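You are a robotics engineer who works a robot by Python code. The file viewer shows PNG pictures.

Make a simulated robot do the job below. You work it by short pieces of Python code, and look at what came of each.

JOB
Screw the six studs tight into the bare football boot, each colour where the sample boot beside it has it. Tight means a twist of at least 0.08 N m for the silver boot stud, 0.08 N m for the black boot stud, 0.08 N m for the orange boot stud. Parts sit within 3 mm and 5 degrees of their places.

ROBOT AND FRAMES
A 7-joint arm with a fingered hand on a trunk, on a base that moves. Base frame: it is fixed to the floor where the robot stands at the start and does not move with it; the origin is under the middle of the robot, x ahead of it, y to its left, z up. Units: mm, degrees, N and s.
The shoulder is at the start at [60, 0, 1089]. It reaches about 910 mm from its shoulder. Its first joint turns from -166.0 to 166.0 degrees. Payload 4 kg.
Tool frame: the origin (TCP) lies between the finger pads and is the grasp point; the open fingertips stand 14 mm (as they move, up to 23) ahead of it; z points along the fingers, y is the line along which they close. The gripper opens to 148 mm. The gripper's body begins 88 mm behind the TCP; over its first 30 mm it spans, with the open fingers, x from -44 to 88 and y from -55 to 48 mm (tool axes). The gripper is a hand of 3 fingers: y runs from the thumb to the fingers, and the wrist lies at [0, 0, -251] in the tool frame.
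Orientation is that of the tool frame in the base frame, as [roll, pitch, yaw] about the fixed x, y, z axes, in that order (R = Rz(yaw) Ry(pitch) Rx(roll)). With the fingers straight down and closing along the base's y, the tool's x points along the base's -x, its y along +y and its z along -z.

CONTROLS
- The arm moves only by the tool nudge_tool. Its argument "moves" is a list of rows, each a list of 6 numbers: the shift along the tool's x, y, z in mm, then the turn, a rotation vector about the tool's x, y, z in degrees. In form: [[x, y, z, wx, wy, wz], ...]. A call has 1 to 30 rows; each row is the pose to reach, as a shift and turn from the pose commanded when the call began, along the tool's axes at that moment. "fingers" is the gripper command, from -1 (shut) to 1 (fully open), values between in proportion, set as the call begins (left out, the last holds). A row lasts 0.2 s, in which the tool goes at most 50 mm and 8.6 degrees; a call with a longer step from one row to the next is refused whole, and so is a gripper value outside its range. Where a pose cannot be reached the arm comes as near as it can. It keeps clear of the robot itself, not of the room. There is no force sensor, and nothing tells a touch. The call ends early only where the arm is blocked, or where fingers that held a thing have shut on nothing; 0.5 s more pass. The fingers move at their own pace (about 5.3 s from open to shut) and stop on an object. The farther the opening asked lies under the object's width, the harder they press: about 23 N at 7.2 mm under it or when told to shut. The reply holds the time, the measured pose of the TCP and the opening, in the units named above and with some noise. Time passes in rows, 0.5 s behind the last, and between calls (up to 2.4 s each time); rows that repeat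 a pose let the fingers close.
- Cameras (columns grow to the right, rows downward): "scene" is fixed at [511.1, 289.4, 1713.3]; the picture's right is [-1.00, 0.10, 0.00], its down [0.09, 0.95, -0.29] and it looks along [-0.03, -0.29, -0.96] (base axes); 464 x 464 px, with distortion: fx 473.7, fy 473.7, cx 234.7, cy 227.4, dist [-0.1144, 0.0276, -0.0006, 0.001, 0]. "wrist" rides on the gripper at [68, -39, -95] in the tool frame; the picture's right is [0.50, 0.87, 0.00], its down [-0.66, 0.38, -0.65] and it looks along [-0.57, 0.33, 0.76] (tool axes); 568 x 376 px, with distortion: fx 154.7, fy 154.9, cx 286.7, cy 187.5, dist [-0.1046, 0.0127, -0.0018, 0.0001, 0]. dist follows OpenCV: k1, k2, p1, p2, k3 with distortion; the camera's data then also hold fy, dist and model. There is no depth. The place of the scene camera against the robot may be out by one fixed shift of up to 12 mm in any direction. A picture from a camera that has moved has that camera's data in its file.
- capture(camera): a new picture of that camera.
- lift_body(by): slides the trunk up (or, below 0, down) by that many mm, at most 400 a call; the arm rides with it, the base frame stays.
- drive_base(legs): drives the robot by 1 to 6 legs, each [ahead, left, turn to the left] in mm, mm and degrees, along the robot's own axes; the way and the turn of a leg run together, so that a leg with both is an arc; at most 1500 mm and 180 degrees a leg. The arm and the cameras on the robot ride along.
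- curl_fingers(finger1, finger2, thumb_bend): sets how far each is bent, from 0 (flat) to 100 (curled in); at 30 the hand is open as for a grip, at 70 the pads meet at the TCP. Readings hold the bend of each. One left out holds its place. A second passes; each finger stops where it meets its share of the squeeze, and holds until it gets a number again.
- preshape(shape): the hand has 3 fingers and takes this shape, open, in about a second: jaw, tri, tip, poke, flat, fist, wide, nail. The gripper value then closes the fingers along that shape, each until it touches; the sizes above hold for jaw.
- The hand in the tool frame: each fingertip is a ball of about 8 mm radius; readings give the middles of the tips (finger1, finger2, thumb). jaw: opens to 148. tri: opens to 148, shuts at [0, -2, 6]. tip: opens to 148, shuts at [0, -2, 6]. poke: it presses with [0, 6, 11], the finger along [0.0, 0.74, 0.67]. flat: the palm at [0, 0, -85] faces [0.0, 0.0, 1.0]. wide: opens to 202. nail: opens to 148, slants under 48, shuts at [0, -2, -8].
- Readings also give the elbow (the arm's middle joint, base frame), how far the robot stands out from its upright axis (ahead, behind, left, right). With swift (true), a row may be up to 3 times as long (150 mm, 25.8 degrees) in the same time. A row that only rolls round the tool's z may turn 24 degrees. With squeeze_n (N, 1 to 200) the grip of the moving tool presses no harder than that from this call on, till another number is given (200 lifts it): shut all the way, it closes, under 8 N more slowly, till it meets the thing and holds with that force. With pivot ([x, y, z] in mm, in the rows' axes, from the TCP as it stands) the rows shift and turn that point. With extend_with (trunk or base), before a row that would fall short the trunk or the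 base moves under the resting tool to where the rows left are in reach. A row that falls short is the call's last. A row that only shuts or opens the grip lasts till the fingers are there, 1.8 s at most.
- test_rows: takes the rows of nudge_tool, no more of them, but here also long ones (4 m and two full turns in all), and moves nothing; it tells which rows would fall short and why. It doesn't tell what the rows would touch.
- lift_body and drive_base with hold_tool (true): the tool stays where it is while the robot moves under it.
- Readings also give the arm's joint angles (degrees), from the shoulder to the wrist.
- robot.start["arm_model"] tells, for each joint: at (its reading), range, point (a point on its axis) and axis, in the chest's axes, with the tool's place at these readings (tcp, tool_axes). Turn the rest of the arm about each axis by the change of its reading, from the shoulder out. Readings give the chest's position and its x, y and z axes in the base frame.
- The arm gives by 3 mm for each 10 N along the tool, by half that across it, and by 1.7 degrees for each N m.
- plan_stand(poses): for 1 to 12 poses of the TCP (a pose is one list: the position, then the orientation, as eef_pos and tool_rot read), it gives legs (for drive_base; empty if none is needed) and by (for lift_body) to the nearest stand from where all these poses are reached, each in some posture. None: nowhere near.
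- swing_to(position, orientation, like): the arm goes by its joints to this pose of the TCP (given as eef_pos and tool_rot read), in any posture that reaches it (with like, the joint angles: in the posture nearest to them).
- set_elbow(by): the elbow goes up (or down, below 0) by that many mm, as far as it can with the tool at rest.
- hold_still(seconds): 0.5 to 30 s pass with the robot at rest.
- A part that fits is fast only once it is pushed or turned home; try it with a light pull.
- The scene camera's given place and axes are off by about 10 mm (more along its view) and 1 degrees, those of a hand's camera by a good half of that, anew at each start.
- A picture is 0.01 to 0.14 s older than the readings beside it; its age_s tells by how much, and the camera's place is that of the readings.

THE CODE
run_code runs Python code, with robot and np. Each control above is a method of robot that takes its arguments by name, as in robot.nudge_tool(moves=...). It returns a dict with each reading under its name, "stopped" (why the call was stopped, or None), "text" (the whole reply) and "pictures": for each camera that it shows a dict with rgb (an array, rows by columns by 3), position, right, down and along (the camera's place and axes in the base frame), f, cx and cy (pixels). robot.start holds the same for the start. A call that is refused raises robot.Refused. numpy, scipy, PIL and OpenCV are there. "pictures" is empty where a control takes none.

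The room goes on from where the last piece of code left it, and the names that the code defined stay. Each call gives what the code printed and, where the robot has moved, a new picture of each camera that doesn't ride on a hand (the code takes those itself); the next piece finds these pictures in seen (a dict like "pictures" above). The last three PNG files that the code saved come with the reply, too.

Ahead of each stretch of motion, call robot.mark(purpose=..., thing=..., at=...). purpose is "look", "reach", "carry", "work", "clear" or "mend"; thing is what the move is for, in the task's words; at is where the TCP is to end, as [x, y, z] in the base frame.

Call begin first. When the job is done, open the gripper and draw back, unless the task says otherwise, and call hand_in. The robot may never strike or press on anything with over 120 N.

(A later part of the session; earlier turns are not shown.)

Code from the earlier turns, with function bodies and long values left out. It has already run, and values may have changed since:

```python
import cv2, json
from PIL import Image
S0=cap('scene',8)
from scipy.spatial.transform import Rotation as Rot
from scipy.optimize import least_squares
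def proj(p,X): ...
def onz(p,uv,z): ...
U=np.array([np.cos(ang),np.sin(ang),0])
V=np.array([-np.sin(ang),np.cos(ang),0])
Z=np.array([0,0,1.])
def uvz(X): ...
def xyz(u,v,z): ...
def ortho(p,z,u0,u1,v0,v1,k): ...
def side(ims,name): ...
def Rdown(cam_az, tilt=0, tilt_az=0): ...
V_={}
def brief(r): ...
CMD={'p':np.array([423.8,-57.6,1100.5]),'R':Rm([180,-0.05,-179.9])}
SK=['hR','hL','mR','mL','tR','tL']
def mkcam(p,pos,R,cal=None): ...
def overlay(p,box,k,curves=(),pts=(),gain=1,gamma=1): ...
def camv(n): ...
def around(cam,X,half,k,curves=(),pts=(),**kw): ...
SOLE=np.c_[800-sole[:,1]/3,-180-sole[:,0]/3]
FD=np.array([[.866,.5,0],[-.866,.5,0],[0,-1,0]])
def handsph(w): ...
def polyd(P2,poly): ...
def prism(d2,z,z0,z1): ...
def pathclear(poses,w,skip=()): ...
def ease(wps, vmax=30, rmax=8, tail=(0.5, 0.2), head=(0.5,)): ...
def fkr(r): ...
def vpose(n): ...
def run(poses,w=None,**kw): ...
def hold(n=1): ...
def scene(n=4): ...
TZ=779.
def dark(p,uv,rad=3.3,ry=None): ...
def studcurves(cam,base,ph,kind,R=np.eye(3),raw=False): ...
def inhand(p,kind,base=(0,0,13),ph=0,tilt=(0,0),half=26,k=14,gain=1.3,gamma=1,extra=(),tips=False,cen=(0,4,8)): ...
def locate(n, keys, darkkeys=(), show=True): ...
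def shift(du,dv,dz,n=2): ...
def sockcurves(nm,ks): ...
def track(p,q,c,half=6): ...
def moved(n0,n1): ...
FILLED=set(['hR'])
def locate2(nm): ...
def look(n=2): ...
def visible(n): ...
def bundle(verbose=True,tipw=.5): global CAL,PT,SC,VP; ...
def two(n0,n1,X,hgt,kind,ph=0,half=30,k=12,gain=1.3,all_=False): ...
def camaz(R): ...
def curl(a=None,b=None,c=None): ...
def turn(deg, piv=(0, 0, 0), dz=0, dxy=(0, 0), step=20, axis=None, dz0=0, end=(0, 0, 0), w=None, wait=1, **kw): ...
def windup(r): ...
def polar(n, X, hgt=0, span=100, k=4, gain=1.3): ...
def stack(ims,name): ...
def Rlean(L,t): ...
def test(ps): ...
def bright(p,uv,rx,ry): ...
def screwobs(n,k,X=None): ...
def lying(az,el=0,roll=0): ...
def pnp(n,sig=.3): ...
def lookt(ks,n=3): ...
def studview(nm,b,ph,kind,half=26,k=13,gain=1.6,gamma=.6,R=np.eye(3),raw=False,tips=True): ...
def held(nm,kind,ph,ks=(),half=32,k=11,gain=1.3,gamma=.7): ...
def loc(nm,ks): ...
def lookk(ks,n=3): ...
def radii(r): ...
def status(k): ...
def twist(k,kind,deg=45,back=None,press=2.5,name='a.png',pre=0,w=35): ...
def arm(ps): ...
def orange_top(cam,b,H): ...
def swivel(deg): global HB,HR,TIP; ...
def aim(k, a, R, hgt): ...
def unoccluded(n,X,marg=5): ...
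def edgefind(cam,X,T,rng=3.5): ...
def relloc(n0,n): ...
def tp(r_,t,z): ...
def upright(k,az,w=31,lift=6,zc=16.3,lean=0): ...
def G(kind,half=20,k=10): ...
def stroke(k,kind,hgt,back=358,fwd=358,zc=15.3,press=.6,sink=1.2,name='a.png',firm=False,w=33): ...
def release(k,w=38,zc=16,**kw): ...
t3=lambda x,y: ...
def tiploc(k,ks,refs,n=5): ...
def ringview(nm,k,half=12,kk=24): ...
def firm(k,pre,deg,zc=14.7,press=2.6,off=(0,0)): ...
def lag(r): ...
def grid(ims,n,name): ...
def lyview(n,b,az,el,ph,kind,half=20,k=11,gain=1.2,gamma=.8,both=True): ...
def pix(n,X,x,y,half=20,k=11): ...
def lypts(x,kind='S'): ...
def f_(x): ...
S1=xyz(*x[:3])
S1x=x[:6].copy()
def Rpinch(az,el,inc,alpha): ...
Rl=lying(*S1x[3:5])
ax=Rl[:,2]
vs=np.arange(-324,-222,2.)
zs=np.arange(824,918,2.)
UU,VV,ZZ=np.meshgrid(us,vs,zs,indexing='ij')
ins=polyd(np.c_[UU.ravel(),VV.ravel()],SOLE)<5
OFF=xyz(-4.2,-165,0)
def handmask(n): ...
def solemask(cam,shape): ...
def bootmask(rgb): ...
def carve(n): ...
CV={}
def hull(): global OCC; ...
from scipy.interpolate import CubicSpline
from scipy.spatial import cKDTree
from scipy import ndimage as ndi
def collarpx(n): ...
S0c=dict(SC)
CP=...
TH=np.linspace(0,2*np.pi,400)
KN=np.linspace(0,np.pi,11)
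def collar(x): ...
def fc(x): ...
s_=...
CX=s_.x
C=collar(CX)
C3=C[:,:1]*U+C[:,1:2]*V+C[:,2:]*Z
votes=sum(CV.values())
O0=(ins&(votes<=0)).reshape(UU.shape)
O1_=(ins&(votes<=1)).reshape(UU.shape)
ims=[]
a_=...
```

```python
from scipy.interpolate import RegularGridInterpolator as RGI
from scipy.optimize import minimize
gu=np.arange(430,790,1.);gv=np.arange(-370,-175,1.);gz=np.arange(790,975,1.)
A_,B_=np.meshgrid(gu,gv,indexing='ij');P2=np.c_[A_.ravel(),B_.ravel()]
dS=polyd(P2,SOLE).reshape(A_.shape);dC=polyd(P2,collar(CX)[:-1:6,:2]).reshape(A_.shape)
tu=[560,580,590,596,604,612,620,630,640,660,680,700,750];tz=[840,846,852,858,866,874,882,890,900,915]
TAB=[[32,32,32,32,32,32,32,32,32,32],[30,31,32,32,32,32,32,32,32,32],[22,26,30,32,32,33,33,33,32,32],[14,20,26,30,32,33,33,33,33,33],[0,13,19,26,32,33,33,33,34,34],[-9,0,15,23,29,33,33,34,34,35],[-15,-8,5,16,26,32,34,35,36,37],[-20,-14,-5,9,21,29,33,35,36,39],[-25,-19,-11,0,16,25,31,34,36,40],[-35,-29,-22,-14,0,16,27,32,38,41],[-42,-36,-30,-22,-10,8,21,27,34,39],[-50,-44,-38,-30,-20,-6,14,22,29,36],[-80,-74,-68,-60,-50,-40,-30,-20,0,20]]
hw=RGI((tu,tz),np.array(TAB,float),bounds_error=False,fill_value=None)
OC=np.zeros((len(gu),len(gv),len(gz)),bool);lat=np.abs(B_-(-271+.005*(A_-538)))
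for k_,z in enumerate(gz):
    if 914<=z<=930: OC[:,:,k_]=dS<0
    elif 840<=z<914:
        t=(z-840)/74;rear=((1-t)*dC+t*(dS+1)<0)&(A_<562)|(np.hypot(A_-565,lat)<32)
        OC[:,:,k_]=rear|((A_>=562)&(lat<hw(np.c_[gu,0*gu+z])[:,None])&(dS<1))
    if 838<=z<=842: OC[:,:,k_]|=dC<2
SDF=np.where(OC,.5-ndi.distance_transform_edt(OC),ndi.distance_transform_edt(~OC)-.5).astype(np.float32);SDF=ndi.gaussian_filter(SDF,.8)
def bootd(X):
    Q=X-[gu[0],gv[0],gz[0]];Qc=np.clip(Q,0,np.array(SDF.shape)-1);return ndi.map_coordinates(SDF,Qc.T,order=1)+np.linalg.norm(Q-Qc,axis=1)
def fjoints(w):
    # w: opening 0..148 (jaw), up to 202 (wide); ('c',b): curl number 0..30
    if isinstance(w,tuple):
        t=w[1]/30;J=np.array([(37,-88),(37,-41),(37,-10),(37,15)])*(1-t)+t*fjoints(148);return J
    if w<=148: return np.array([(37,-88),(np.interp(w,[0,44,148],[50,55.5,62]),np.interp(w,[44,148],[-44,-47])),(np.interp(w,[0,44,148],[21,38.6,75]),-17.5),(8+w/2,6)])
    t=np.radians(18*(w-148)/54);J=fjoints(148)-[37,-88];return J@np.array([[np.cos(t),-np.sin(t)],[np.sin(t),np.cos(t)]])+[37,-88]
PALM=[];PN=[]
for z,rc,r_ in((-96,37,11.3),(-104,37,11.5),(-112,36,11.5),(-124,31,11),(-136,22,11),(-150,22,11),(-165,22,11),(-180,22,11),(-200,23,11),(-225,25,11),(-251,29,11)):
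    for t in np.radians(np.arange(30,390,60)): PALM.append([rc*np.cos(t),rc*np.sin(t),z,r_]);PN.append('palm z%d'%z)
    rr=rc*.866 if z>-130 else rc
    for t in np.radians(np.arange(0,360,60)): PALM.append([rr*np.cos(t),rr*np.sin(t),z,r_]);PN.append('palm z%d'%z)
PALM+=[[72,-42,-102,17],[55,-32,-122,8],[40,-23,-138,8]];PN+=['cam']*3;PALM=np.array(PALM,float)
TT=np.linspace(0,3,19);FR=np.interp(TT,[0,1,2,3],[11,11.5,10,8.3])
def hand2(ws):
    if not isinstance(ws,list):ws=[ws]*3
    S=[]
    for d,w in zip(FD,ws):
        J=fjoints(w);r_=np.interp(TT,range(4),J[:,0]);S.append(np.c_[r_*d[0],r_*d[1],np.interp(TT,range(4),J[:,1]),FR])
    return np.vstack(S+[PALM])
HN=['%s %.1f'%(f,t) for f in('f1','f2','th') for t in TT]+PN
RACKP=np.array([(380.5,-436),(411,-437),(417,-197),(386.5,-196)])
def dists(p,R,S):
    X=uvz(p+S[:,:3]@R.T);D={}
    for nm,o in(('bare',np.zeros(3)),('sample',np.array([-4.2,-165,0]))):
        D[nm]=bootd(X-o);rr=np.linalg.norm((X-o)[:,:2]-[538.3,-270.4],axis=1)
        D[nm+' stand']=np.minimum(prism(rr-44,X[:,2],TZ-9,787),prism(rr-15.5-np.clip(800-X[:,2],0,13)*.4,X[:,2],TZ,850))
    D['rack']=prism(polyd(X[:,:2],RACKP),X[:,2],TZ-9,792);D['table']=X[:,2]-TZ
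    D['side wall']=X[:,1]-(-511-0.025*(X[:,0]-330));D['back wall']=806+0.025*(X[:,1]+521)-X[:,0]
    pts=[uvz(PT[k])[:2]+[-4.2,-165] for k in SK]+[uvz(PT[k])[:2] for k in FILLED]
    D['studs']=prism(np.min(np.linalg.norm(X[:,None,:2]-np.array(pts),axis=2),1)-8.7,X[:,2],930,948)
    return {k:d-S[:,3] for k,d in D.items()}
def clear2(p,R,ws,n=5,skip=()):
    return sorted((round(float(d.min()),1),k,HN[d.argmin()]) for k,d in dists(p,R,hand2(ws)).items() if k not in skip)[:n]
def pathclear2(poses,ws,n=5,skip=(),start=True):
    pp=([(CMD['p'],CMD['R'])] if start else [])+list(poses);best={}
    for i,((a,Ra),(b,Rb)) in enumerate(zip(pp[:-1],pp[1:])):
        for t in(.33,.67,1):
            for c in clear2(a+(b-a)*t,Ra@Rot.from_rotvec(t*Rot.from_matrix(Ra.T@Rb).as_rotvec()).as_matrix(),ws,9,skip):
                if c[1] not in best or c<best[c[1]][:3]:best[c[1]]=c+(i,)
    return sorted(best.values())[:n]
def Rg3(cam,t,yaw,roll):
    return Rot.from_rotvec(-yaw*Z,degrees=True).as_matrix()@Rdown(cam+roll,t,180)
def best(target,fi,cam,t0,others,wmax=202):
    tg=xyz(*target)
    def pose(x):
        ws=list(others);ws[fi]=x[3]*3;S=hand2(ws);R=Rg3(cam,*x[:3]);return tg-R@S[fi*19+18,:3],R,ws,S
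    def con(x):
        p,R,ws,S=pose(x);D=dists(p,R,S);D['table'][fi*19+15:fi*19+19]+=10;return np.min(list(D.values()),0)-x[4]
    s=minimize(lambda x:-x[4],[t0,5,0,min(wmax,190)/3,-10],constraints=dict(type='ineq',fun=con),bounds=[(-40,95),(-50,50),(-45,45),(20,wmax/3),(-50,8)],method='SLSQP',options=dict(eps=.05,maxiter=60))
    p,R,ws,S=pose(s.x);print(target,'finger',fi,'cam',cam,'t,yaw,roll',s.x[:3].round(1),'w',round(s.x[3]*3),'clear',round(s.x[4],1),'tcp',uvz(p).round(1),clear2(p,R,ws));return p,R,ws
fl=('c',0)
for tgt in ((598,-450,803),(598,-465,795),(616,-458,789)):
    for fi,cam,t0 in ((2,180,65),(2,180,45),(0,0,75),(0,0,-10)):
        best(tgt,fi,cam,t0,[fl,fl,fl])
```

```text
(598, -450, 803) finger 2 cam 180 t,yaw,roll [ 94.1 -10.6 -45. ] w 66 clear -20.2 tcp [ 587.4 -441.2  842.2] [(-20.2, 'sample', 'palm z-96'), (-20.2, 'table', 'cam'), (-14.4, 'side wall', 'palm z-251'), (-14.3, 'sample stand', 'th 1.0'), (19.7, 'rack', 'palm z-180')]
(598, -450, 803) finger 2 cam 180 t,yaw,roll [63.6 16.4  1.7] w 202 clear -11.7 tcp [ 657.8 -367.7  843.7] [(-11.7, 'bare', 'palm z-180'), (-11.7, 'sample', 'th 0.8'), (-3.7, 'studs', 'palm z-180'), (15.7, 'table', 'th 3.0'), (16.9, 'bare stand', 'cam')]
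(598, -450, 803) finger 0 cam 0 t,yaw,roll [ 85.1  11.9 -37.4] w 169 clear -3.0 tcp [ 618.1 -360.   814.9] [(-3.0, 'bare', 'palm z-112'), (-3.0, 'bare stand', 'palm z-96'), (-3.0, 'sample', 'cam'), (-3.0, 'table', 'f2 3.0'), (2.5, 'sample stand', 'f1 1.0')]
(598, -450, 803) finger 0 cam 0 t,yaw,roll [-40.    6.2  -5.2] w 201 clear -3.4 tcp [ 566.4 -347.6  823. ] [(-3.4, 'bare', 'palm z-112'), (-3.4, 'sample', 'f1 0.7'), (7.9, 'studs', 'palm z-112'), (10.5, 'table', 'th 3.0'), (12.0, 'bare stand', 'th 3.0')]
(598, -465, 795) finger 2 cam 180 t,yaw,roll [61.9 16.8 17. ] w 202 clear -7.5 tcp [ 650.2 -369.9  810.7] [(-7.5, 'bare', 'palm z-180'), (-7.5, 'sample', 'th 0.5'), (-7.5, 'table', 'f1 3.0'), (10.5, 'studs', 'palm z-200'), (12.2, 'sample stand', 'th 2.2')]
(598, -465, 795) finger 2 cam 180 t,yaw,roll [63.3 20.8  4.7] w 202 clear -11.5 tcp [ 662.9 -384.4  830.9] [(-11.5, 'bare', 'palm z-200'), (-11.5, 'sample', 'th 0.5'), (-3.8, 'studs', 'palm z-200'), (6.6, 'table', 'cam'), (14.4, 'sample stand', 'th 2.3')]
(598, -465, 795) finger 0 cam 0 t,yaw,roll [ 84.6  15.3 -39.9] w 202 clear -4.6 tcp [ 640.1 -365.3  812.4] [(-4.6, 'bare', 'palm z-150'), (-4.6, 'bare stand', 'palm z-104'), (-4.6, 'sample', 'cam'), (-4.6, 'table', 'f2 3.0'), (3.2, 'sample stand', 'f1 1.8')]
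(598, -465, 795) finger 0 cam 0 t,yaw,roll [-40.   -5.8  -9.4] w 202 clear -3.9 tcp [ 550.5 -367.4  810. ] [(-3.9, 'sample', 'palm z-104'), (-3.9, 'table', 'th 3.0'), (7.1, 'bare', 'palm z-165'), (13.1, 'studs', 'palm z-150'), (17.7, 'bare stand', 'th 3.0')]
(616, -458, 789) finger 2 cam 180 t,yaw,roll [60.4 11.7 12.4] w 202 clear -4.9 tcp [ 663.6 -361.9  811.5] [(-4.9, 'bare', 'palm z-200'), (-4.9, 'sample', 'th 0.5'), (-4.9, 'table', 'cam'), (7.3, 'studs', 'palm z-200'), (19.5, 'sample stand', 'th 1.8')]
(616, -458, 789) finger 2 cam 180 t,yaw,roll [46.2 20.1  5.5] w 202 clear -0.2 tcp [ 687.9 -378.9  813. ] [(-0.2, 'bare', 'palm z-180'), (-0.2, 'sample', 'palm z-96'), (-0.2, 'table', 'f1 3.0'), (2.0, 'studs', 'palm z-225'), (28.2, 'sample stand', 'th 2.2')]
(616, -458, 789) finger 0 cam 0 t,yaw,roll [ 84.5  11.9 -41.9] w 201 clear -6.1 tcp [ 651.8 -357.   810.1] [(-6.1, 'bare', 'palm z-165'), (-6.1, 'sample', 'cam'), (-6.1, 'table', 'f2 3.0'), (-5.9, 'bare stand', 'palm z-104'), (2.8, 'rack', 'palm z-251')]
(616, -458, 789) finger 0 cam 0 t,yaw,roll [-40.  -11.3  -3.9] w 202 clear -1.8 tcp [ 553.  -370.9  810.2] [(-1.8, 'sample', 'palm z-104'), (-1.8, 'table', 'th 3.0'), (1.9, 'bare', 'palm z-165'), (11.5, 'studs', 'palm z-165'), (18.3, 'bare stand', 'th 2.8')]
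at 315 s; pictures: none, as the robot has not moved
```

```python
import time
t0=time.time()
Gu=np.arange(300,832,2.);Gv=np.arange(-540,-130,2.);Gz=np.arange(750,1060,2.)
GS=np.zeros((len(Gu),len(Gv),len(Gz)),np.float32)
A_,B_=np.meshgrid(Gu,Gv,indexing='ij')
for k_,z in enumerate(Gz):
    S=np.c_[A_.reshape(-1,1)*U+B_.reshape(-1,1)*V+z*Z,np.zeros(A_.size)]
    GS[:,:,k_]=np.min(list(dists(np.zeros(3),np.eye(3),S).values()),0).reshape(A_.shape)
print(time.time()-t0)
TM=np.array([U,V,Z])
def gsd(X):
    Q=(X-[Gu[0],Gv[0],Gz[0]])/2;return ndi.map_coordinates(GS,Q.reshape(-1,3).T,order=1,mode='nearest').reshape(X.shape[:-1])
SH=[('c',0),('c',10),('c',20),148,202,0,60]
FS={(fi,w):hand2(w)[fi*19:fi*19+19:2] for fi in range(3) for w in SH+[175]}
def score(Rt,tg,fi,w,palm=PALM):
    F_=FS[fi,w];p=np.array(tg)-Rt@F_[-1,:3]
    ev=lambda S:(gsd(p[:,None]+np.einsum('nij,kj->nki',Rt,S[:,:3]))-S[:,3]).min(1)
    c=np.minimum(ev(palm),ev(F_[:-1]));ch=[]
    for j in range(3):
        if j!=fi:
            e=np.array([ev(FS[j,s]) for s in SH]);c=np.minimum(c,e.max(0));ch.append(e.argmax(0))
    return c,p,np.array(ch).T
rng=np.random.default_rng(0)
def search(tg,fi,w,N=30000,top_=5,palm=PALM):
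    Rt=Rot.random(N,random_state=1).as_matrix();Rt=Rt[Rt[:,2,2]<.15];c,_,_=score(Rt,tg,fi,w,palm);seeds=[]
    for j in np.argsort(-c)[:300]:
        if all(np.trace(Rt[j].T@s)<1+2*np.cos(.55) for s in seeds):seeds.append(Rt[j])
        if len(seeds)>=top_:break
    out=[]
    for R_ in seeds:
        for sg in (8,6,4,3,2,1.5,1,.7,.5):
            Q=Rot.from_rotvec(rng.normal(0,sg,(200,3))*(np.arange(200)>0)[:,None],degrees=True).as_matrix()@R_;c,p,ch=score(Q,tg,fi,w,palm);j=c.argmax();R_=Q[j]
        if all(np.trace(R_.T@o[1])<1+2*np.cos(.2) for o in out):out.append((c[j],R_,p[j],[SH[i] for i in ch[j]],fi,w))
    return out
def show(o):
    c,R_,p,sh,fi,w=o;ws=list(sh);ws.insert(fi,w);zt=-R_[:,2]
    print('%5.1f'%c,'f',fi,ws,'tilt %.0f az %.0f'%(np.degrees(np.arccos(zt[2])),np.degrees(np.arctan2(zt[1],zt[0]))),'palm',(p+100*zt).round(),'cam',(p+R_@[72,-42,-102]).round(),[(a,b,c_) for a,b,c_ in clear2(TM.T@p,TM.T@R_,ws,4)])
RES={}
for tg in ((596,-448,803),(613,-462,790)):
    res=[]
    for fi in range(3):
        for w in (148,202):res+=search(tg,fi,w)
    res.sort(key=lambda o:-o[0]);RES[tg]=res;print(tg,time.time()-t0)
    for o in res[:9]:show(o)
```

```text
4.8536224365234375
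(596, -448, 803) 11.216721296310425
 10.7 f 1 [202, 148, 202] tilt 100 az 62 palm [ 684. -362.  856.] cam [ 725. -366.  929.] [(10.3, 'sample', 'f1 1.5'), (10.7, 'bare', 'palm z-180'), (11.3, 'table', 'palm z-251'), (16.6, 'studs', 'f1 1.7')]
 10.0 f 0 [148, 202, 202] tilt 100 az 59 palm [ 688. -367.  856.] cam [ 618. -322.  851.] [(9.1, 'sample', 'f2 0.8'), (10.1, 'table', 'palm z-251'), (10.4, 'bare', 'cam'), (11.0, 'back wall', 'palm z-251')]
  7.4 f 0 [202, ('c', 0), ('c', 0)] tilt 85 az 82 palm [ 713. -377.  833.] cam [ 657. -373.  895.] [(6.9, 'sample', 'th 0.8'), (7.4, 'table', 'palm z-96'), (9.8, 'bare', 'palm z-200'), (16.7, 'sample stand', 'f1 3.0')]
  6.5 f 0 [202, ('c', 0), 0] tilt 44 az -12 palm [ 669. -353.  875.] cam [ 718. -397.  823.] [(6.5, 'back wall', 'palm z-251'), (6.5, 'bare', 'f2 2.2'), (6.6, 'sample', 'palm z-150'), (6.7, 'table', 'th 3.0')]
  6.3 f 2 [('c', 10), ('c', 0), 148] tilt 87 az 31 palm [ 645. -327.  833.] cam [ 677. -380.  889.] [(6.2, 'bare', 'palm z-96'), (6.3, 'sample', 'cam'), (6.4, 'table', 'palm z-96'), (12.5, 'back wall', 'palm z-251')]
  6.1 f 1 [('c', 0), 202, ('c', 0)] tilt 88 az 92 palm [ 699. -358.  832.] cam [ 780. -355.  851.] [(5.6, 'sample', 'f1 1.5'), (6.1, 'table', 'palm z-96'), (6.2, 'bare', 'palm z-200'), (13.0, 'back wall', 'cam')]
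  6.1 f 0 [148, ('c', 0), 0] tilt 46 az 8 palm [ 665. -356.  872.] cam [ 720. -396.  823.] [(6.1, 'back wall', 'palm z-251'), (6.1, 'sample', 'palm z-112'), (6.4, 'bare', 'palm z-150'), (6.5, 'table', 'th 3.0')]
  5.3 f 1 [('c', 0), 148, ('c', 0)] tilt 84 az 69 palm [ 708. -380.  831.] cam [ 784. -410.  849.] [(3.8, 'sample', 'f1 0.8'), (5.3, 'table', 'th 3.0'), (7.5, 'back wall', 'cam'), (16.7, 'sample stand', 'f2 3.0')]
  5.2 f 0 [148, ('c', 0), ('c', 0)] tilt 84 az 68 palm [ 709. -382.  831.] cam [ 655. -364.  893.] [(4.0, 'sample', 'th 0.8'), (5.2, 'table', 'palm z-96'), (10.8, 'back wall', 'palm z-251'), (16.2, 'side wall', 'th 3.0')]
(613, -462, 790) 16.61391854286194
  7.0 f 0 [202, ('c', 0), 0] tilt 50 az 3 palm [ 658. -354.  867.] cam [ 712. -374.  806.] [(2.7, 'table', 'f1 3.0'), (7.0, 'bare', 'palm z-112'), (7.0, 'sample', 'palm z-112'), (7.2, 'back wall', 'palm z-251')]
  4.3 f 0 [202, ('c', 0), ('c', 0)] tilt 86 az 88 palm [ 717. -381.  837.] cam [ 651. -380.  888.] [(2.7, 'table', 'f1 3.0'), (2.8, 'sample', 'th 0.8'), (4.7, 'bare', 'palm z-225'), (14.6, 'side wall', 'th 3.0')]
  4.3 f 0 [148, ('c', 0), ('c', 0)] tilt 80 az 73 palm [ 716. -390.  836.] cam [ 653. -378.  890.] [(2.7, 'table', 'f1 3.0'), (4.1, 'sample', 'th 0.5'), (4.7, 'bare', 'palm z-225'), (5.6, 'side wall', 'th 3.0')]
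  4.2 f 1 [('c', 0), 202, ('c', 0)] tilt 87 az 92 palm [ 711. -373.  834.] cam [ 789. -369.  865.] [(2.7, 'table', 'f2 3.0'), (4.2, 'bare', 'palm z-200'), (4.3, 'back wall', 'cam'), (4.3, 'sample', 'f1 1.0')]
  4.0 f 1 [('c', 0), 148, ('c', 0)] tilt 83 az 80 palm [ 706. -375.  833.] cam [ 782. -390.  863.] [(2.7, 'table', 'f2 3.0'), (4.0, 'sample', 'f1 0.8'), (4.6, 'bare', 'palm z-200'), (10.1, 'back wall', 'cam')]
  3.9 f 2 [202, ('c', 0), 202] tilt 93 az 31 palm [ 640. -332.  835.] cam [ 680. -390.  880.] [(2.7, 'table', 'th 3.0'), (3.9, 'sample', 'cam'), (4.1, 'bare', 'palm z-96'), (17.3, 'back wall', 'palm z-251')]
  3.7 f 2 [202, 0, 148] tilt 85 az 40 palm [ 644. -338.  831.] cam [ 685. -391.  880.] [(2.7, 'table', 'th 3.0'), (3.7, 'sample', 'cam'), (8.2, 'bare', 'palm z-200'), (18.8, 'sample stand', 'f2 3.0')]
  3.6 f 0 [148, 202, 0] tilt 51 az 17 palm [ 664. -361.  862.] cam [ 721. -380.  804.] [(2.7, 'table', 'f1 3.0'), (3.6, 'back wall', 'palm z-251'), (3.7, 'sample', 'palm z-104'), (3.8, 'bare', 'palm z-180')]
  3.3 f 0 [148, 202, 202] tilt 98 az 57 palm [ 693. -375.  854.] cam [ 624. -333.  831.] [(2.7, 'table', 'f1 3.0'), (3.3, 'sample', 'f2 0.8'), (4.1, 'back wall', 'palm z-251'), (12.0, 'side wall', 'f2 3.0')]
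at 315 s; pictures: none, as the robot has not moved
```

```python
Rg=Rpinch(S1x[3],S1x[4],16,58);n_=np.cross(ax,Rg[:,0]);PINC=np.array([0,9.3,5.7])
pg=S1+4.6*ax+2.2*n_-Rg@PINC
pre=pg-24*Rg[:,2]+6*Z
p0=CMD['p'].copy();mid=xyz(555,-165,835)
wps=[(p0+26*Z+4*V,Rdown(328,3,90)),(xyz(635,-185,975),Rdown(295,14,90)),(xyz(605,-150,915),Rdown(245,32,88)),(mid,Rdown(208,47,90))]
ps=ease(wps,vmax=36,rmax=8.55,tail=(.6,));print(len(ps),pathclear2(ps,38,start=False));arm(ps+[(pre,Rg),(pg,Rg)]);test(ps+[(pre,Rg),(pg,Rg)])
print(clear2(pg,Rg,27),clear2(pre,Rg,27),camaz(Rg))
hm=handmask('w95');ims=[]
for p_,R_ in (ps[-3],ps[-1],(pre,Rg)):
    cam=mkcam(V_['w95'],p_,R_);im=np.repeat((255-hm*100)[...,None],3,2).astype(np.uint8)
    I=np.argwhere(OC[::3,::3,::3])*3+[gu[0],gv[0],gz[0]]
    for o,col in((OFF,(0,160,0)),(0*OFF,(0,0,255))):
        X=I@TM+o;d=X-cam['position'];X=X[d@cam['along']>.45*np.linalg.norm(d,axis=1)]
        if len(X):
            q=proj(cam,X).round().astype(int);ok=(q[:,0]>=0)&(q[:,0]<568)&(q[:,1]>=0)&(q[:,1]<376);q=q[ok];q=q[hm[q[:,1],q[:,0]]==0];im[q[:,1],q[:,0]]=col
    ims.append(Image.fromarray(im));print(uvz(cam['position']))
side(ims,'a.png')
```

```text
17 [(10.8, 'studs', 'f1 3.0', 0), (19.4, 'bare', 'th 3.0', 0), (33.1, 'table', 'f1 3.0', 15), (60.3, 'bare stand', 'th 3.0', 15), (82.3, 'back wall', 'cam', 0)]
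4 [-68.  50. -66.  89.  38.  64. 140.] 0.0 elbow [ 387.   59. 1294.] wrist [ 634. -140. 1220.]
9 [-88.  79. -91. 101.  62.  68. 172.] 0.0 elbow [ 379.  182. 1153.] wrist [ 610.  -47. 1156.]
14 [-71.  47. -32. 111. 149. -37. 114.] 0.0 elbow [ 372.   82. 1297.] wrist [ 569.    7. 1048.]
18 [-88.  74. -51. 126. 158. -11. 148.] 0.0 elbow [ 374.  186. 1160.] wrist [472. -36. 943.]
would fall short: row 12, 13, 14, 15, 16, 17, 18, 19 (row 12: joint 7 at its end (1 is at the shoulder); short by 14.0 mm and 10.0 degrees; another posture of the arm reaches the last pose; with extend_with the robot looks for a place from which the rows are in reach)
fingertips at the last pose, as now bent (base frame): [[513.0, 104.0, 783.0], [549.0, 128.0, 792.0], [538.0, 92.0, 819.0]]
[(-2.1, 'table', 'f1 3.0'), (-0.5, 'bare stand', 'f2 3.0'), (0.2, 'bare', 'th 2.2'), (19.8, 'rack', 'f1 1.0'), (75.1, 'studs', 'th 1.0')] [(3.4, 'bare', 'th 3.0'), (17.5, 'table', 'f1 3.0'), (21.7, 'bare stand', 'f2 3.0'), (33.4, 'rack', 'f1 1.3'), (76.8, 'studs', 'th 1.0')] 190.62650466076863
[ 513.52 -135.74  963.58]
[ 488.4  -122.01  924.65]
[ 406.37 -161.14  887.09]
at 315 s; pictures: scene, a.png
```

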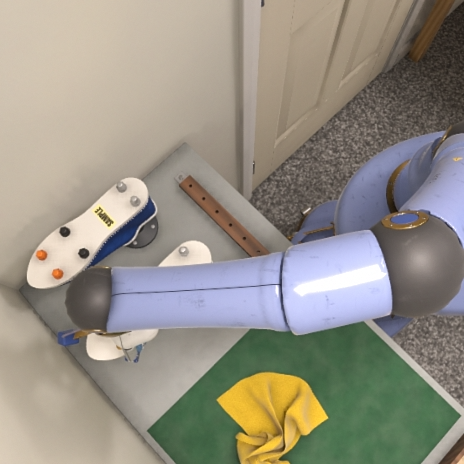

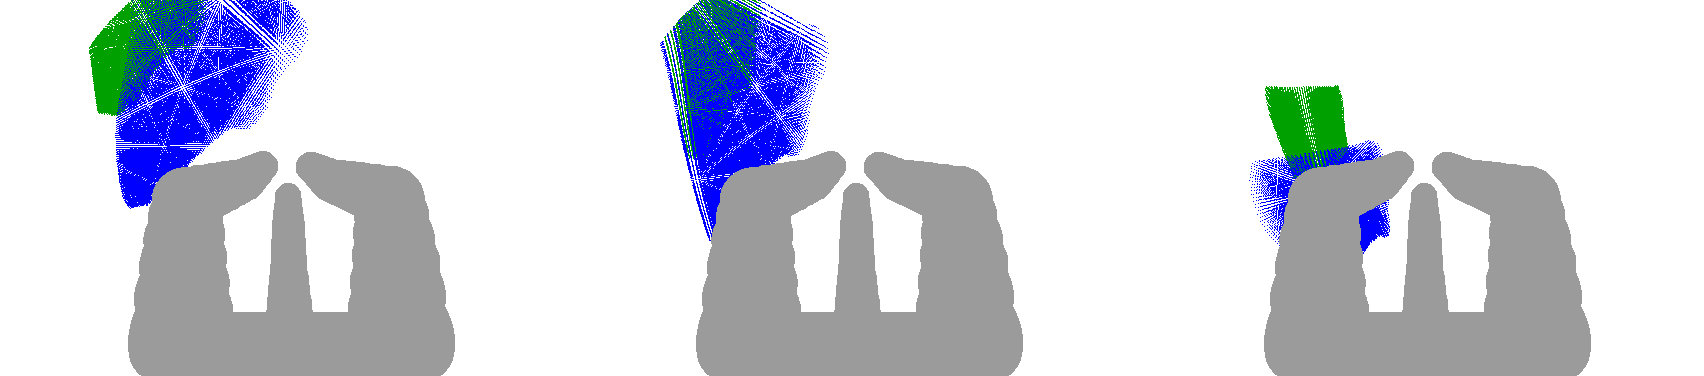

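```python
for inc in (14,17,20):
  for alpha in (50,54,58,62):
    R_=Rpinch(S1x[3],S1x[4],inc,alpha);p_=S1+4.6*ax+2.2*np.cross(ax,R_[:,0])-R_@PINC
    D=dists(p_,R_,hand2(27));
    print(inc,alpha,'knuckle-table',D['table'][:15].min().round(1),[(w,[c for c in clear2(p_,R_,[27,27,w],9) if c[1]=='bare'][0][::2]) for w in (27,8,100,148)])
```

```text
14 50 knuckle-table -1.9 [(27, (0.8, 'th 2.2')), (8, (4.7, 'th 2.0')), (100, (2.1, 'th 2.7')), (148, (6.5, 'th 2.3'))]
14 54 knuckle-table 1.2 [(27, (-0.3, 'th 2.2')), (8, (2.9, 'th 1.8')), (100, (1.7, 'th 3.0')), (148, (6.0, 'th 2.2'))]
14 58 knuckle-table 2.3 [(27, (-1.1, 'th 2.2')), (8, (0.9, 'th 1.8')), (100, (1.3, 'th 3.0')), (148, (5.7, 'th 1.8'))]
14 62 knuckle-table 3.3 [(27, (-2.1, 'th 2.0')), (8, (-0.6, 'th 1.8')), (100, (1.1, 'th 2.7')), (148, (5.2, 'th 1.7'))]
17 50 knuckle-table -4.4 [(27, (2.7, 'th 2.2')), (8, (6.4, 'th 2.0')), (100, (4.5, 'th 3.0')), (148, (10.0, 'th 2.3'))]
17 54 knuckle-table -1.0 [(27, (1.7, 'th 2.2')), (8, (4.8, 'th 2.0')), (100, (3.4, 'th 3.0')), (148, (9.4, 'th 2.2'))]
17 58 knuckle-table 1.0 [(27, (0.8, 'th 2.2')), (8, (2.9, 'th 1.8')), (100, (2.9, 'th 3.0')), (148, (9.1, 'th 2.0'))]
17 62 knuckle-table 2.0 [(27, (-0.0, 'th 2.0')), (8, (1.5, 'th 1.8')), (100, (2.8, 'th 2.8')), (148, (8.6, 'th 1.8'))]
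20 50 knuckle-table -7.0 [(27, (4.7, 'th 2.3')), (8, (8.1, 'th 2.0')), (100, (6.3, 'th 3.0')), (148, (13.5, 'th 2.3'))]
20 54 knuckle-table -3.6 [(27, (3.7, 'th 2.2')), (8, (6.5, 'th 2.0')), (100, (5.2, 'th 3.0')), (148, (12.8, 'th 2.2'))]
20 58 knuckle-table -0.4 [(27, (2.7, 'th 2.2')), (8, (5.0, 'th 1.8')), (100, (4.6, 'th 3.0')), (148, (12.4, 'th 2.0'))]
20 62 knuckle-table 0.6 [(27, (2.1, 'th 2.0')), (8, (3.7, 'th 1.8')), (100, (4.4, 'th 2.8')), (148, (11.9, 'th 1.8'))]
at 315 s; pictures: none, as the robot has not moved
```

```python
Rg=Rpinch(S1x[3],S1x[4],16,60);n_=np.cross(ax,Rg[:,0])
pg=S1+4.6*ax+2.2*n_-Rg@PINC
pre=pg-28*Rg[:,2]+2*Z
wps=[(p0+28*Z+4*V,Rdown(350,2,90)),(xyz(615,-195,975),Rdown(50,12,110)),(xyz(550,-165,915),Rdown(120,28,115)),(xyz(500,-180,845),Rdown(172,44,102)),(pre,Rg)]
ps=ease(wps,vmax=36,rmax=8.55,tail=(.6,.3));print(len(ps),pathclear2(ps,30,start=False));arm(ps);test(ps)
print(clear2(pre,Rg,[27,27,100]))
```

```text
29 [(4.8, 'bare', 'th 3.0', 27), (7.3, 'studs', 'th 3.0', 0), (15.6, 'table', 'f1 3.0', 27), (21.5, 'bare stand', 'f2 3.0', 27), (33.4, 'rack', 'f1 1.5', 27)]
4 [-52.  41. -47.  86.  27.  62.  69.] 0.0 elbow [ 378.  -17. 1326.] wrist [ 629. -198. 1224.]
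9 [-58.  32. -42. 100.  13.  48.  41.] 0.0 elbow [ 336.   -1. 1360.] wrist [ 593. -138. 1214.]
14 [-67.  28. -40. 116.  -6.  31.  21.] 0.0 elbow [ 311.   20. 1373.] wrist [ 540.  -81. 1165.]
19 [-76.  34. -43. 127. -26.  20.   9.] 0.0 elbow [ 317.   62. 1355.] wrist [ 496.  -42. 1104.]
24 [-87.  52. -47. 132. -43.  14.   1.] 0.0 elbow [ 345.  146. 1276.] wrist [ 466.  -11. 1018.]
28 [-84.  62. -44. 128. -51.  18.  -8.] 0.0 elbow [ 372.  157. 1225.] wrist [468. -19. 969.]
every row is in reach
fingertips at the last pose, as now bent (base frame): [[498.0, 120.0, 802.0], [533.0, 145.0, 811.0], [524.0, 108.0, 837.0]]
[(6.8, 'bare', 'th 3.0'), (16.5, 'table', 'f1 3.0'), (22.0, 'bare stand', 'f2 3.0'), (34.0, 'rack', 'f1 1.5'), (70.5, 'studs', 'th 2.0')]
at 315 s; pictures: scene
```

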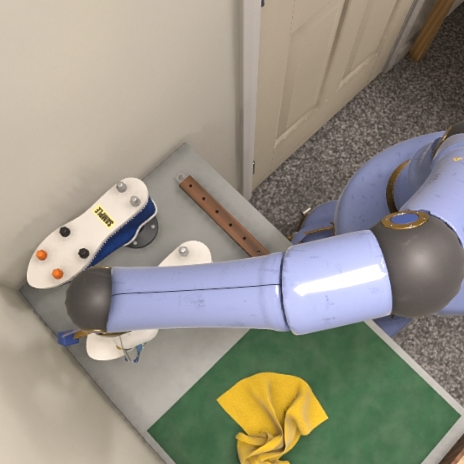

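```python
pre=pg-36*Rg[:,2]-2*U
wps[-1]=(pre,Rg);wps[-2]=(xyz(500,-176,850),Rdown(172,44,102));wps[0]=(p0+30*Z+2*V,Rdown(346,2,90))
ps=ease(wps,vmax=36,rmax=8.55,tail=(.6,.3));print(len(ps),pathclear2(ps,30,start=False),clear2(pre+9*Rg[:,2],Rg,[27,27,90]));assert test(ps+[(pg,Rg)])
robot.mark(purpose='reach',thing='silver boot stud',at=list(pg))
r=run(ps,w=28,squeeze_n=7)
nA,p,a,R=lookt([])
r=curl(c=30)
nm,p,a,R=lookt([],5);cam=camv(nm)
overlay(p,(0,0,568,376),3,curves=studcurves(cam,S1,S1x[5]-30,'S',Rl,raw=True)+[proj(cam,C3)],pts=proj(cam,[PT[k] for k in ('r5','r6','bFL','bFR','bRL','sFL')]),gain=1.2,gamma=.7).save('a.png')
overlay(V_[nA],(0,0,568,376),2,gain=1.2,gamma=.7).save('b.png')
```

```text
29 [(9.3, 'studs', 'th 3.0', 0), (10.7, 'bare', 'th 3.0', 27), (18.3, 'table', 'f1 3.0', 27), (27.5, 'bare stand', 'f2 3.0', 27), (35.5, 'rack', 'f1 1.7', 27)] [(7.6, 'bare', 'th 3.0'), (13.9, 'table', 'f1 3.0'), (20.0, 'bare stand', 'f2 3.0'), (30.9, 'rack', 'f1 1.5'), (74.7, 'studs', 'th 1.7')]
every row is in reach
fingertips at the last pose, as now bent (base frame): [[513.0, 104.0, 783.0], [549.0, 128.0, 793.0], [539.0, 92.0, 818.0]]
t 321.0 uvz [ 483.6  -213.79  823.6 ] rot [-127.8, 14.6, -148.1] w 27.4 q [-83.8, 60.3, -42.8, 128.6, -51.8, 20.5, -8.0] stop None
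   meas-cmd [1.9  0.66 0.53] fk-cmd [1.81 0.46 0.55] [ 0.02  0.24 -0.02] tips [[19.2, 11.1, 6.0], [-19.3, 10.9, 5.3], [0.2, -21.7, 6.4]] chest [76.8, 49.1, 1089.7]
w121 t 322.2 uvz [ 483.42 -213.52  823.5 ] rot [-127.8, 14.7, -148.2] w 44.8 q [-83.8, 60.3, -42.8, 128.6, -51.8, 20.4, -8.0] stop None
   tips [[19.2, 11.1, 6.0], [-19.3, 10.9, 5.3], [0.0, -46.0, 10.0]] r [22.2, 22.2, 46.0] [63.0, 63.0, 55.0]
w122
at 322 s; pictures: scene, a.png, b.png
```

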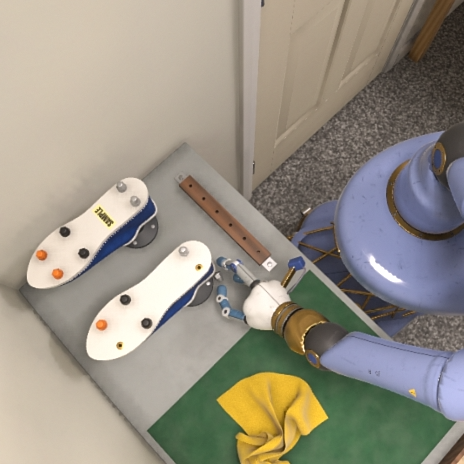

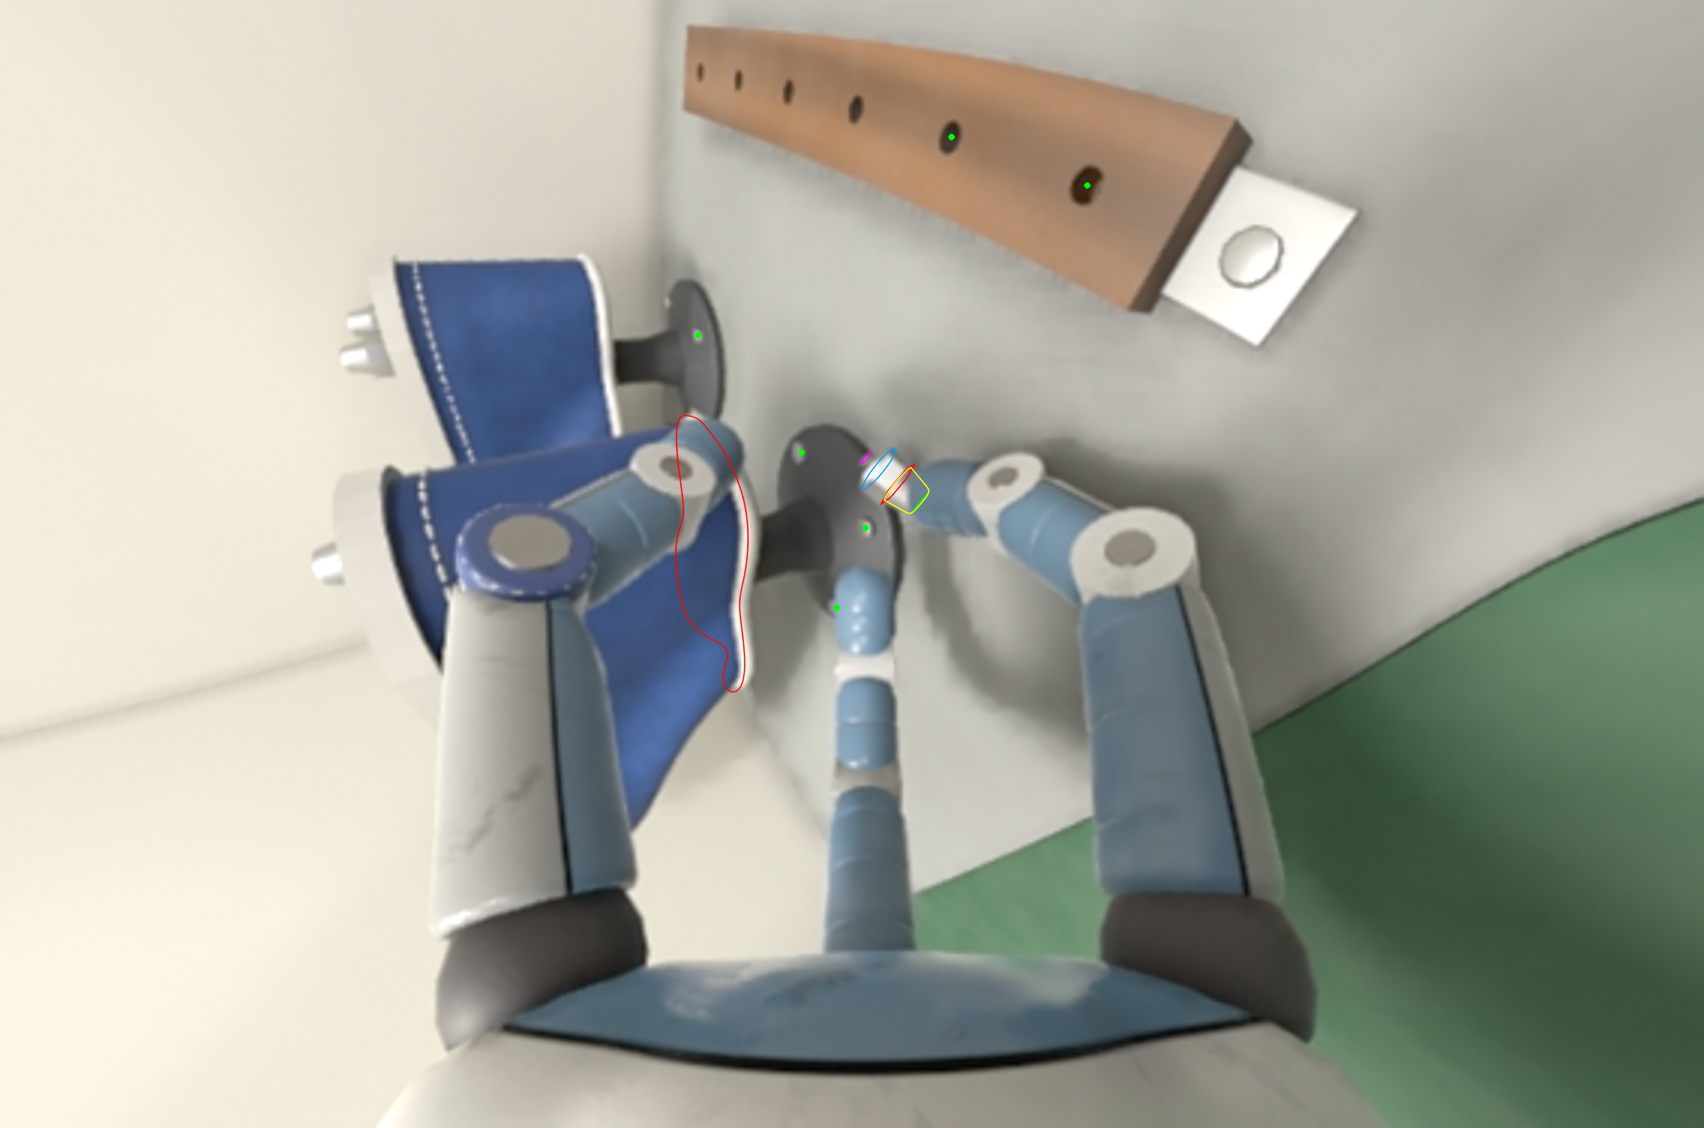

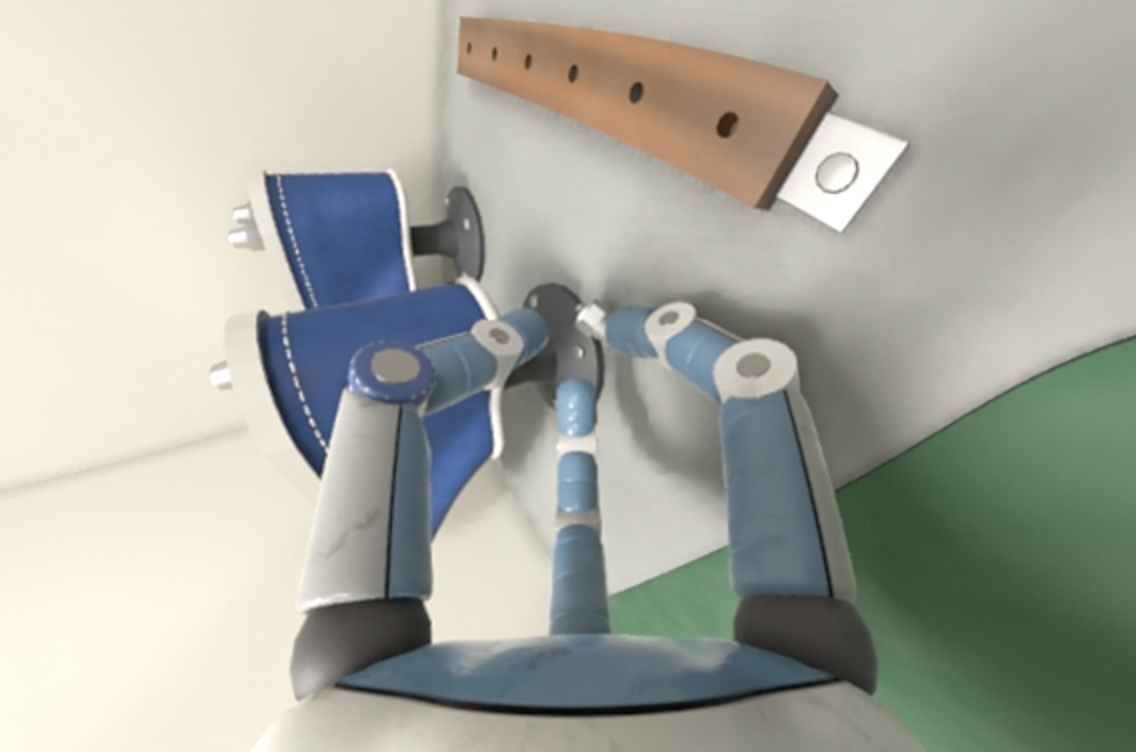

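```python
nm,p,a,R=lookt(['r4','r5','r6','bFL','bFR','sFL'],5);cam=camv(nm)
print(p['r']['time_s'],robot.capture(camera='wrist')['taken'])
overlay(p,(0,0,568,376),2,gain=1.2,gamma=.7).save('c.png')
side(lyview(nm,S1,S1x[3],S1x[4],S1x[5]-30,'S',half=20,k=16),'a.png')
```

```text
w123 pnp {'r4': 0.03, 'r5': 0.06, 'r6': 0.06, 'bFL': 0.38, 'bFR': 0.77, 'sFL': 0.09} pose-cmd [1.5  0.78 0.22]
322.2
at 322 s; pictures: c.png, a.png
```

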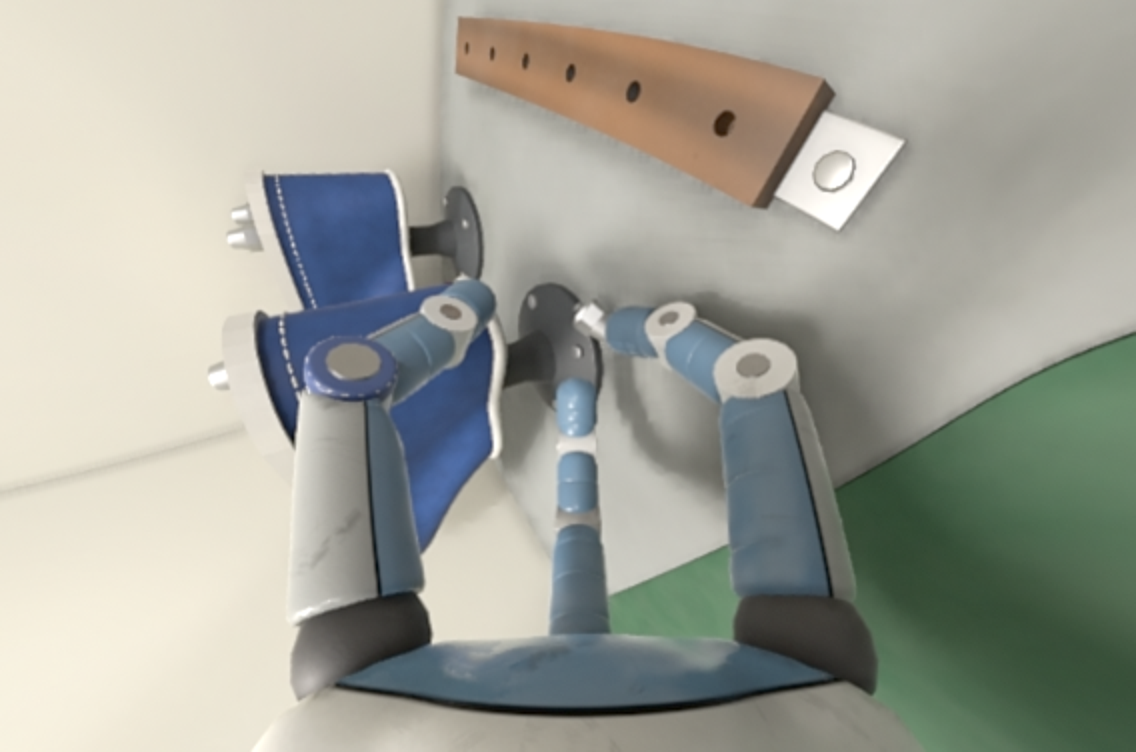

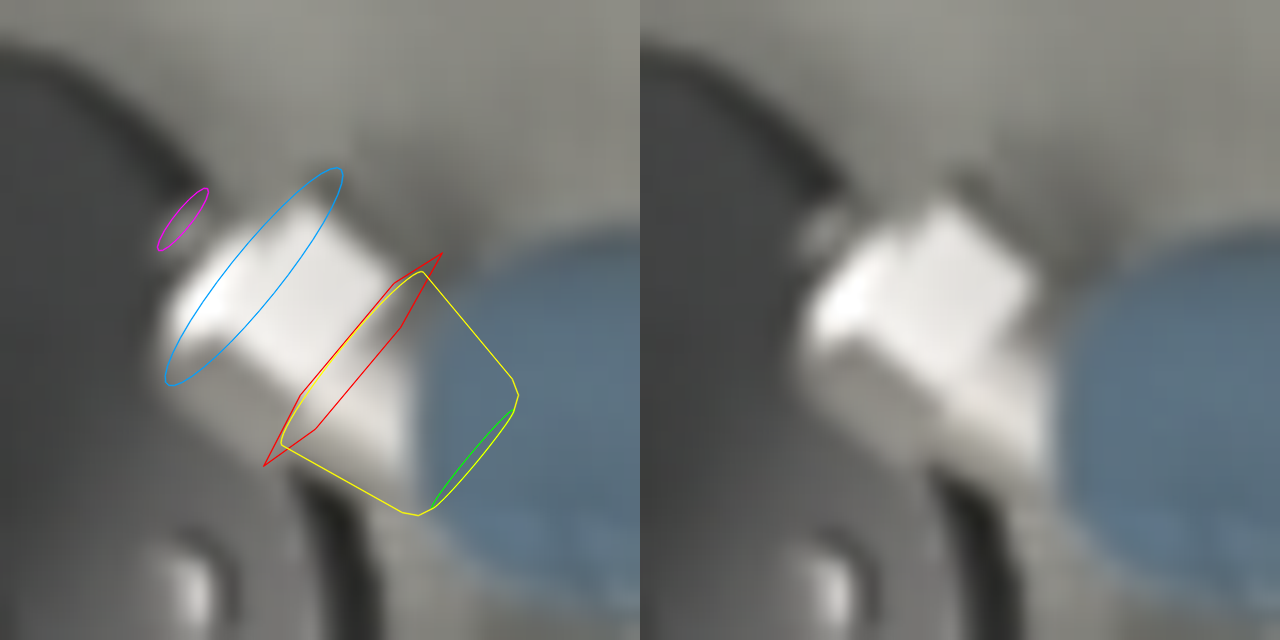

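```python
def wait(s):
    r=robot.hold_still(seconds=s);r.pop('pictures',None);brief(r);print('   tips',r['fingertips'],r['bend']);return r
r=wait(1.5)
```

```text
t 323.7 uvz [ 483.42 -213.52  823.5 ] rot [-127.8, 14.7, -148.2] w 69.1 q [-83.8, 60.3, -42.8, 128.6, -51.8, 20.4, -8.0] stop None
   tips [[19.2, 11.1, 6.0], [-19.3, 10.9, 5.3], [-0.2, -71.0, 9.7]] [63.0, 63.0, 35.0]
at 324 s; pictures: scene
```

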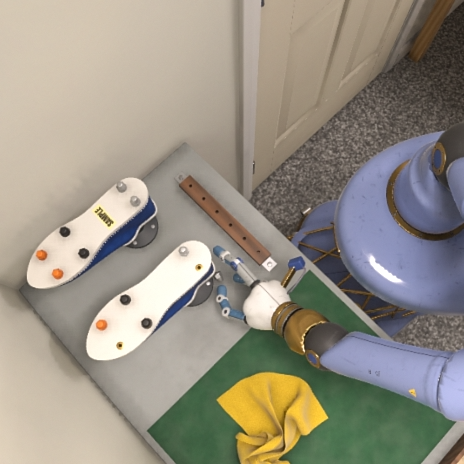

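```python
off=xyz(1.2,1.0,.7)
ps=ease([(pg-off-16*Rg[:,2]+3*n_,Rg,12),(pg-off+5*n_,Rg,7)],tail=(.5,.25))
print(len(ps),pathclear2(ps,[28,28,135]))
r=run(ps)
def lyrep(nm,b,ax,s=4.6):
    a,R=VP[nm];print('hex mid in tool',R.T@(b+s*ax-a),'axis',R.T@ax,'balls',[uvz(a+R@np.array(t)).round(1) for t in V_[nm]['r']['fingertips'][:2]])
nm,p,a,R=lookt(['r4','r5','r6','bFR','sFL'],5);lyrep(nm,S1,ax)
side(lyview(nm,S1,S1x[3],S1x[4],S1x[5]-30,'S',half=32,k=12),'b.png')
print(Rg.T@(S1+4.6*ax-pg))
s=scene();side([around(s,S1,30,12,studcurves(s,S1,S1x[5]-30,'S',Rl,raw=True),gamma=.7),around(s,S1,30,12,gamma=.7)],'c.png')
```

```text
6 [(1.4, 'table', 'f1 3.0', 5), (3.2, 'bare stand', 'f2 3.0', 5), (8.9, 'bare', 'th 2.0', 5), (18.3, 'rack', 'f1 1.0', 5), (64.0, 'studs', 'th 2.0', 1)]
t 325.3 uvz [ 483.43 -241.71  805.  ] rot [-127.9, 14.5, -148.3] w 84.2 q [-81.9, 66.4, -45.3, 127.6, -53.9, 14.0, -5.5] stop None
   meas-cmd [-0.44  0.66 -0.56] fk-cmd [-0.26  0.43 -0.04] [ 0.2   0.35 -0.05] tips [[17.6, 10.5, 5.5], [-19.3, 10.9, 5.3], [0.2, -87.6, 3.9]] chest [77.2, 49.2, 1090.0]
w124 pnp {'r4': 0.07, 'r5': 0.41, 'r6': 0.2, 'bFR': 0.73, 'sFL': 0.21} pose-cmd [-0.31  0.93 -0.36]
hex mid in tool [-1.88 12.54 11.32] axis [-0.    0.87 -0.5 ] balls [array([ 469.7, -237.7,  789.5]), array([ 505.3, -241.5,  798.5])]
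[ 0.   10.4   7.61]
at 325 s; pictures: scene, b.png, c.png
```

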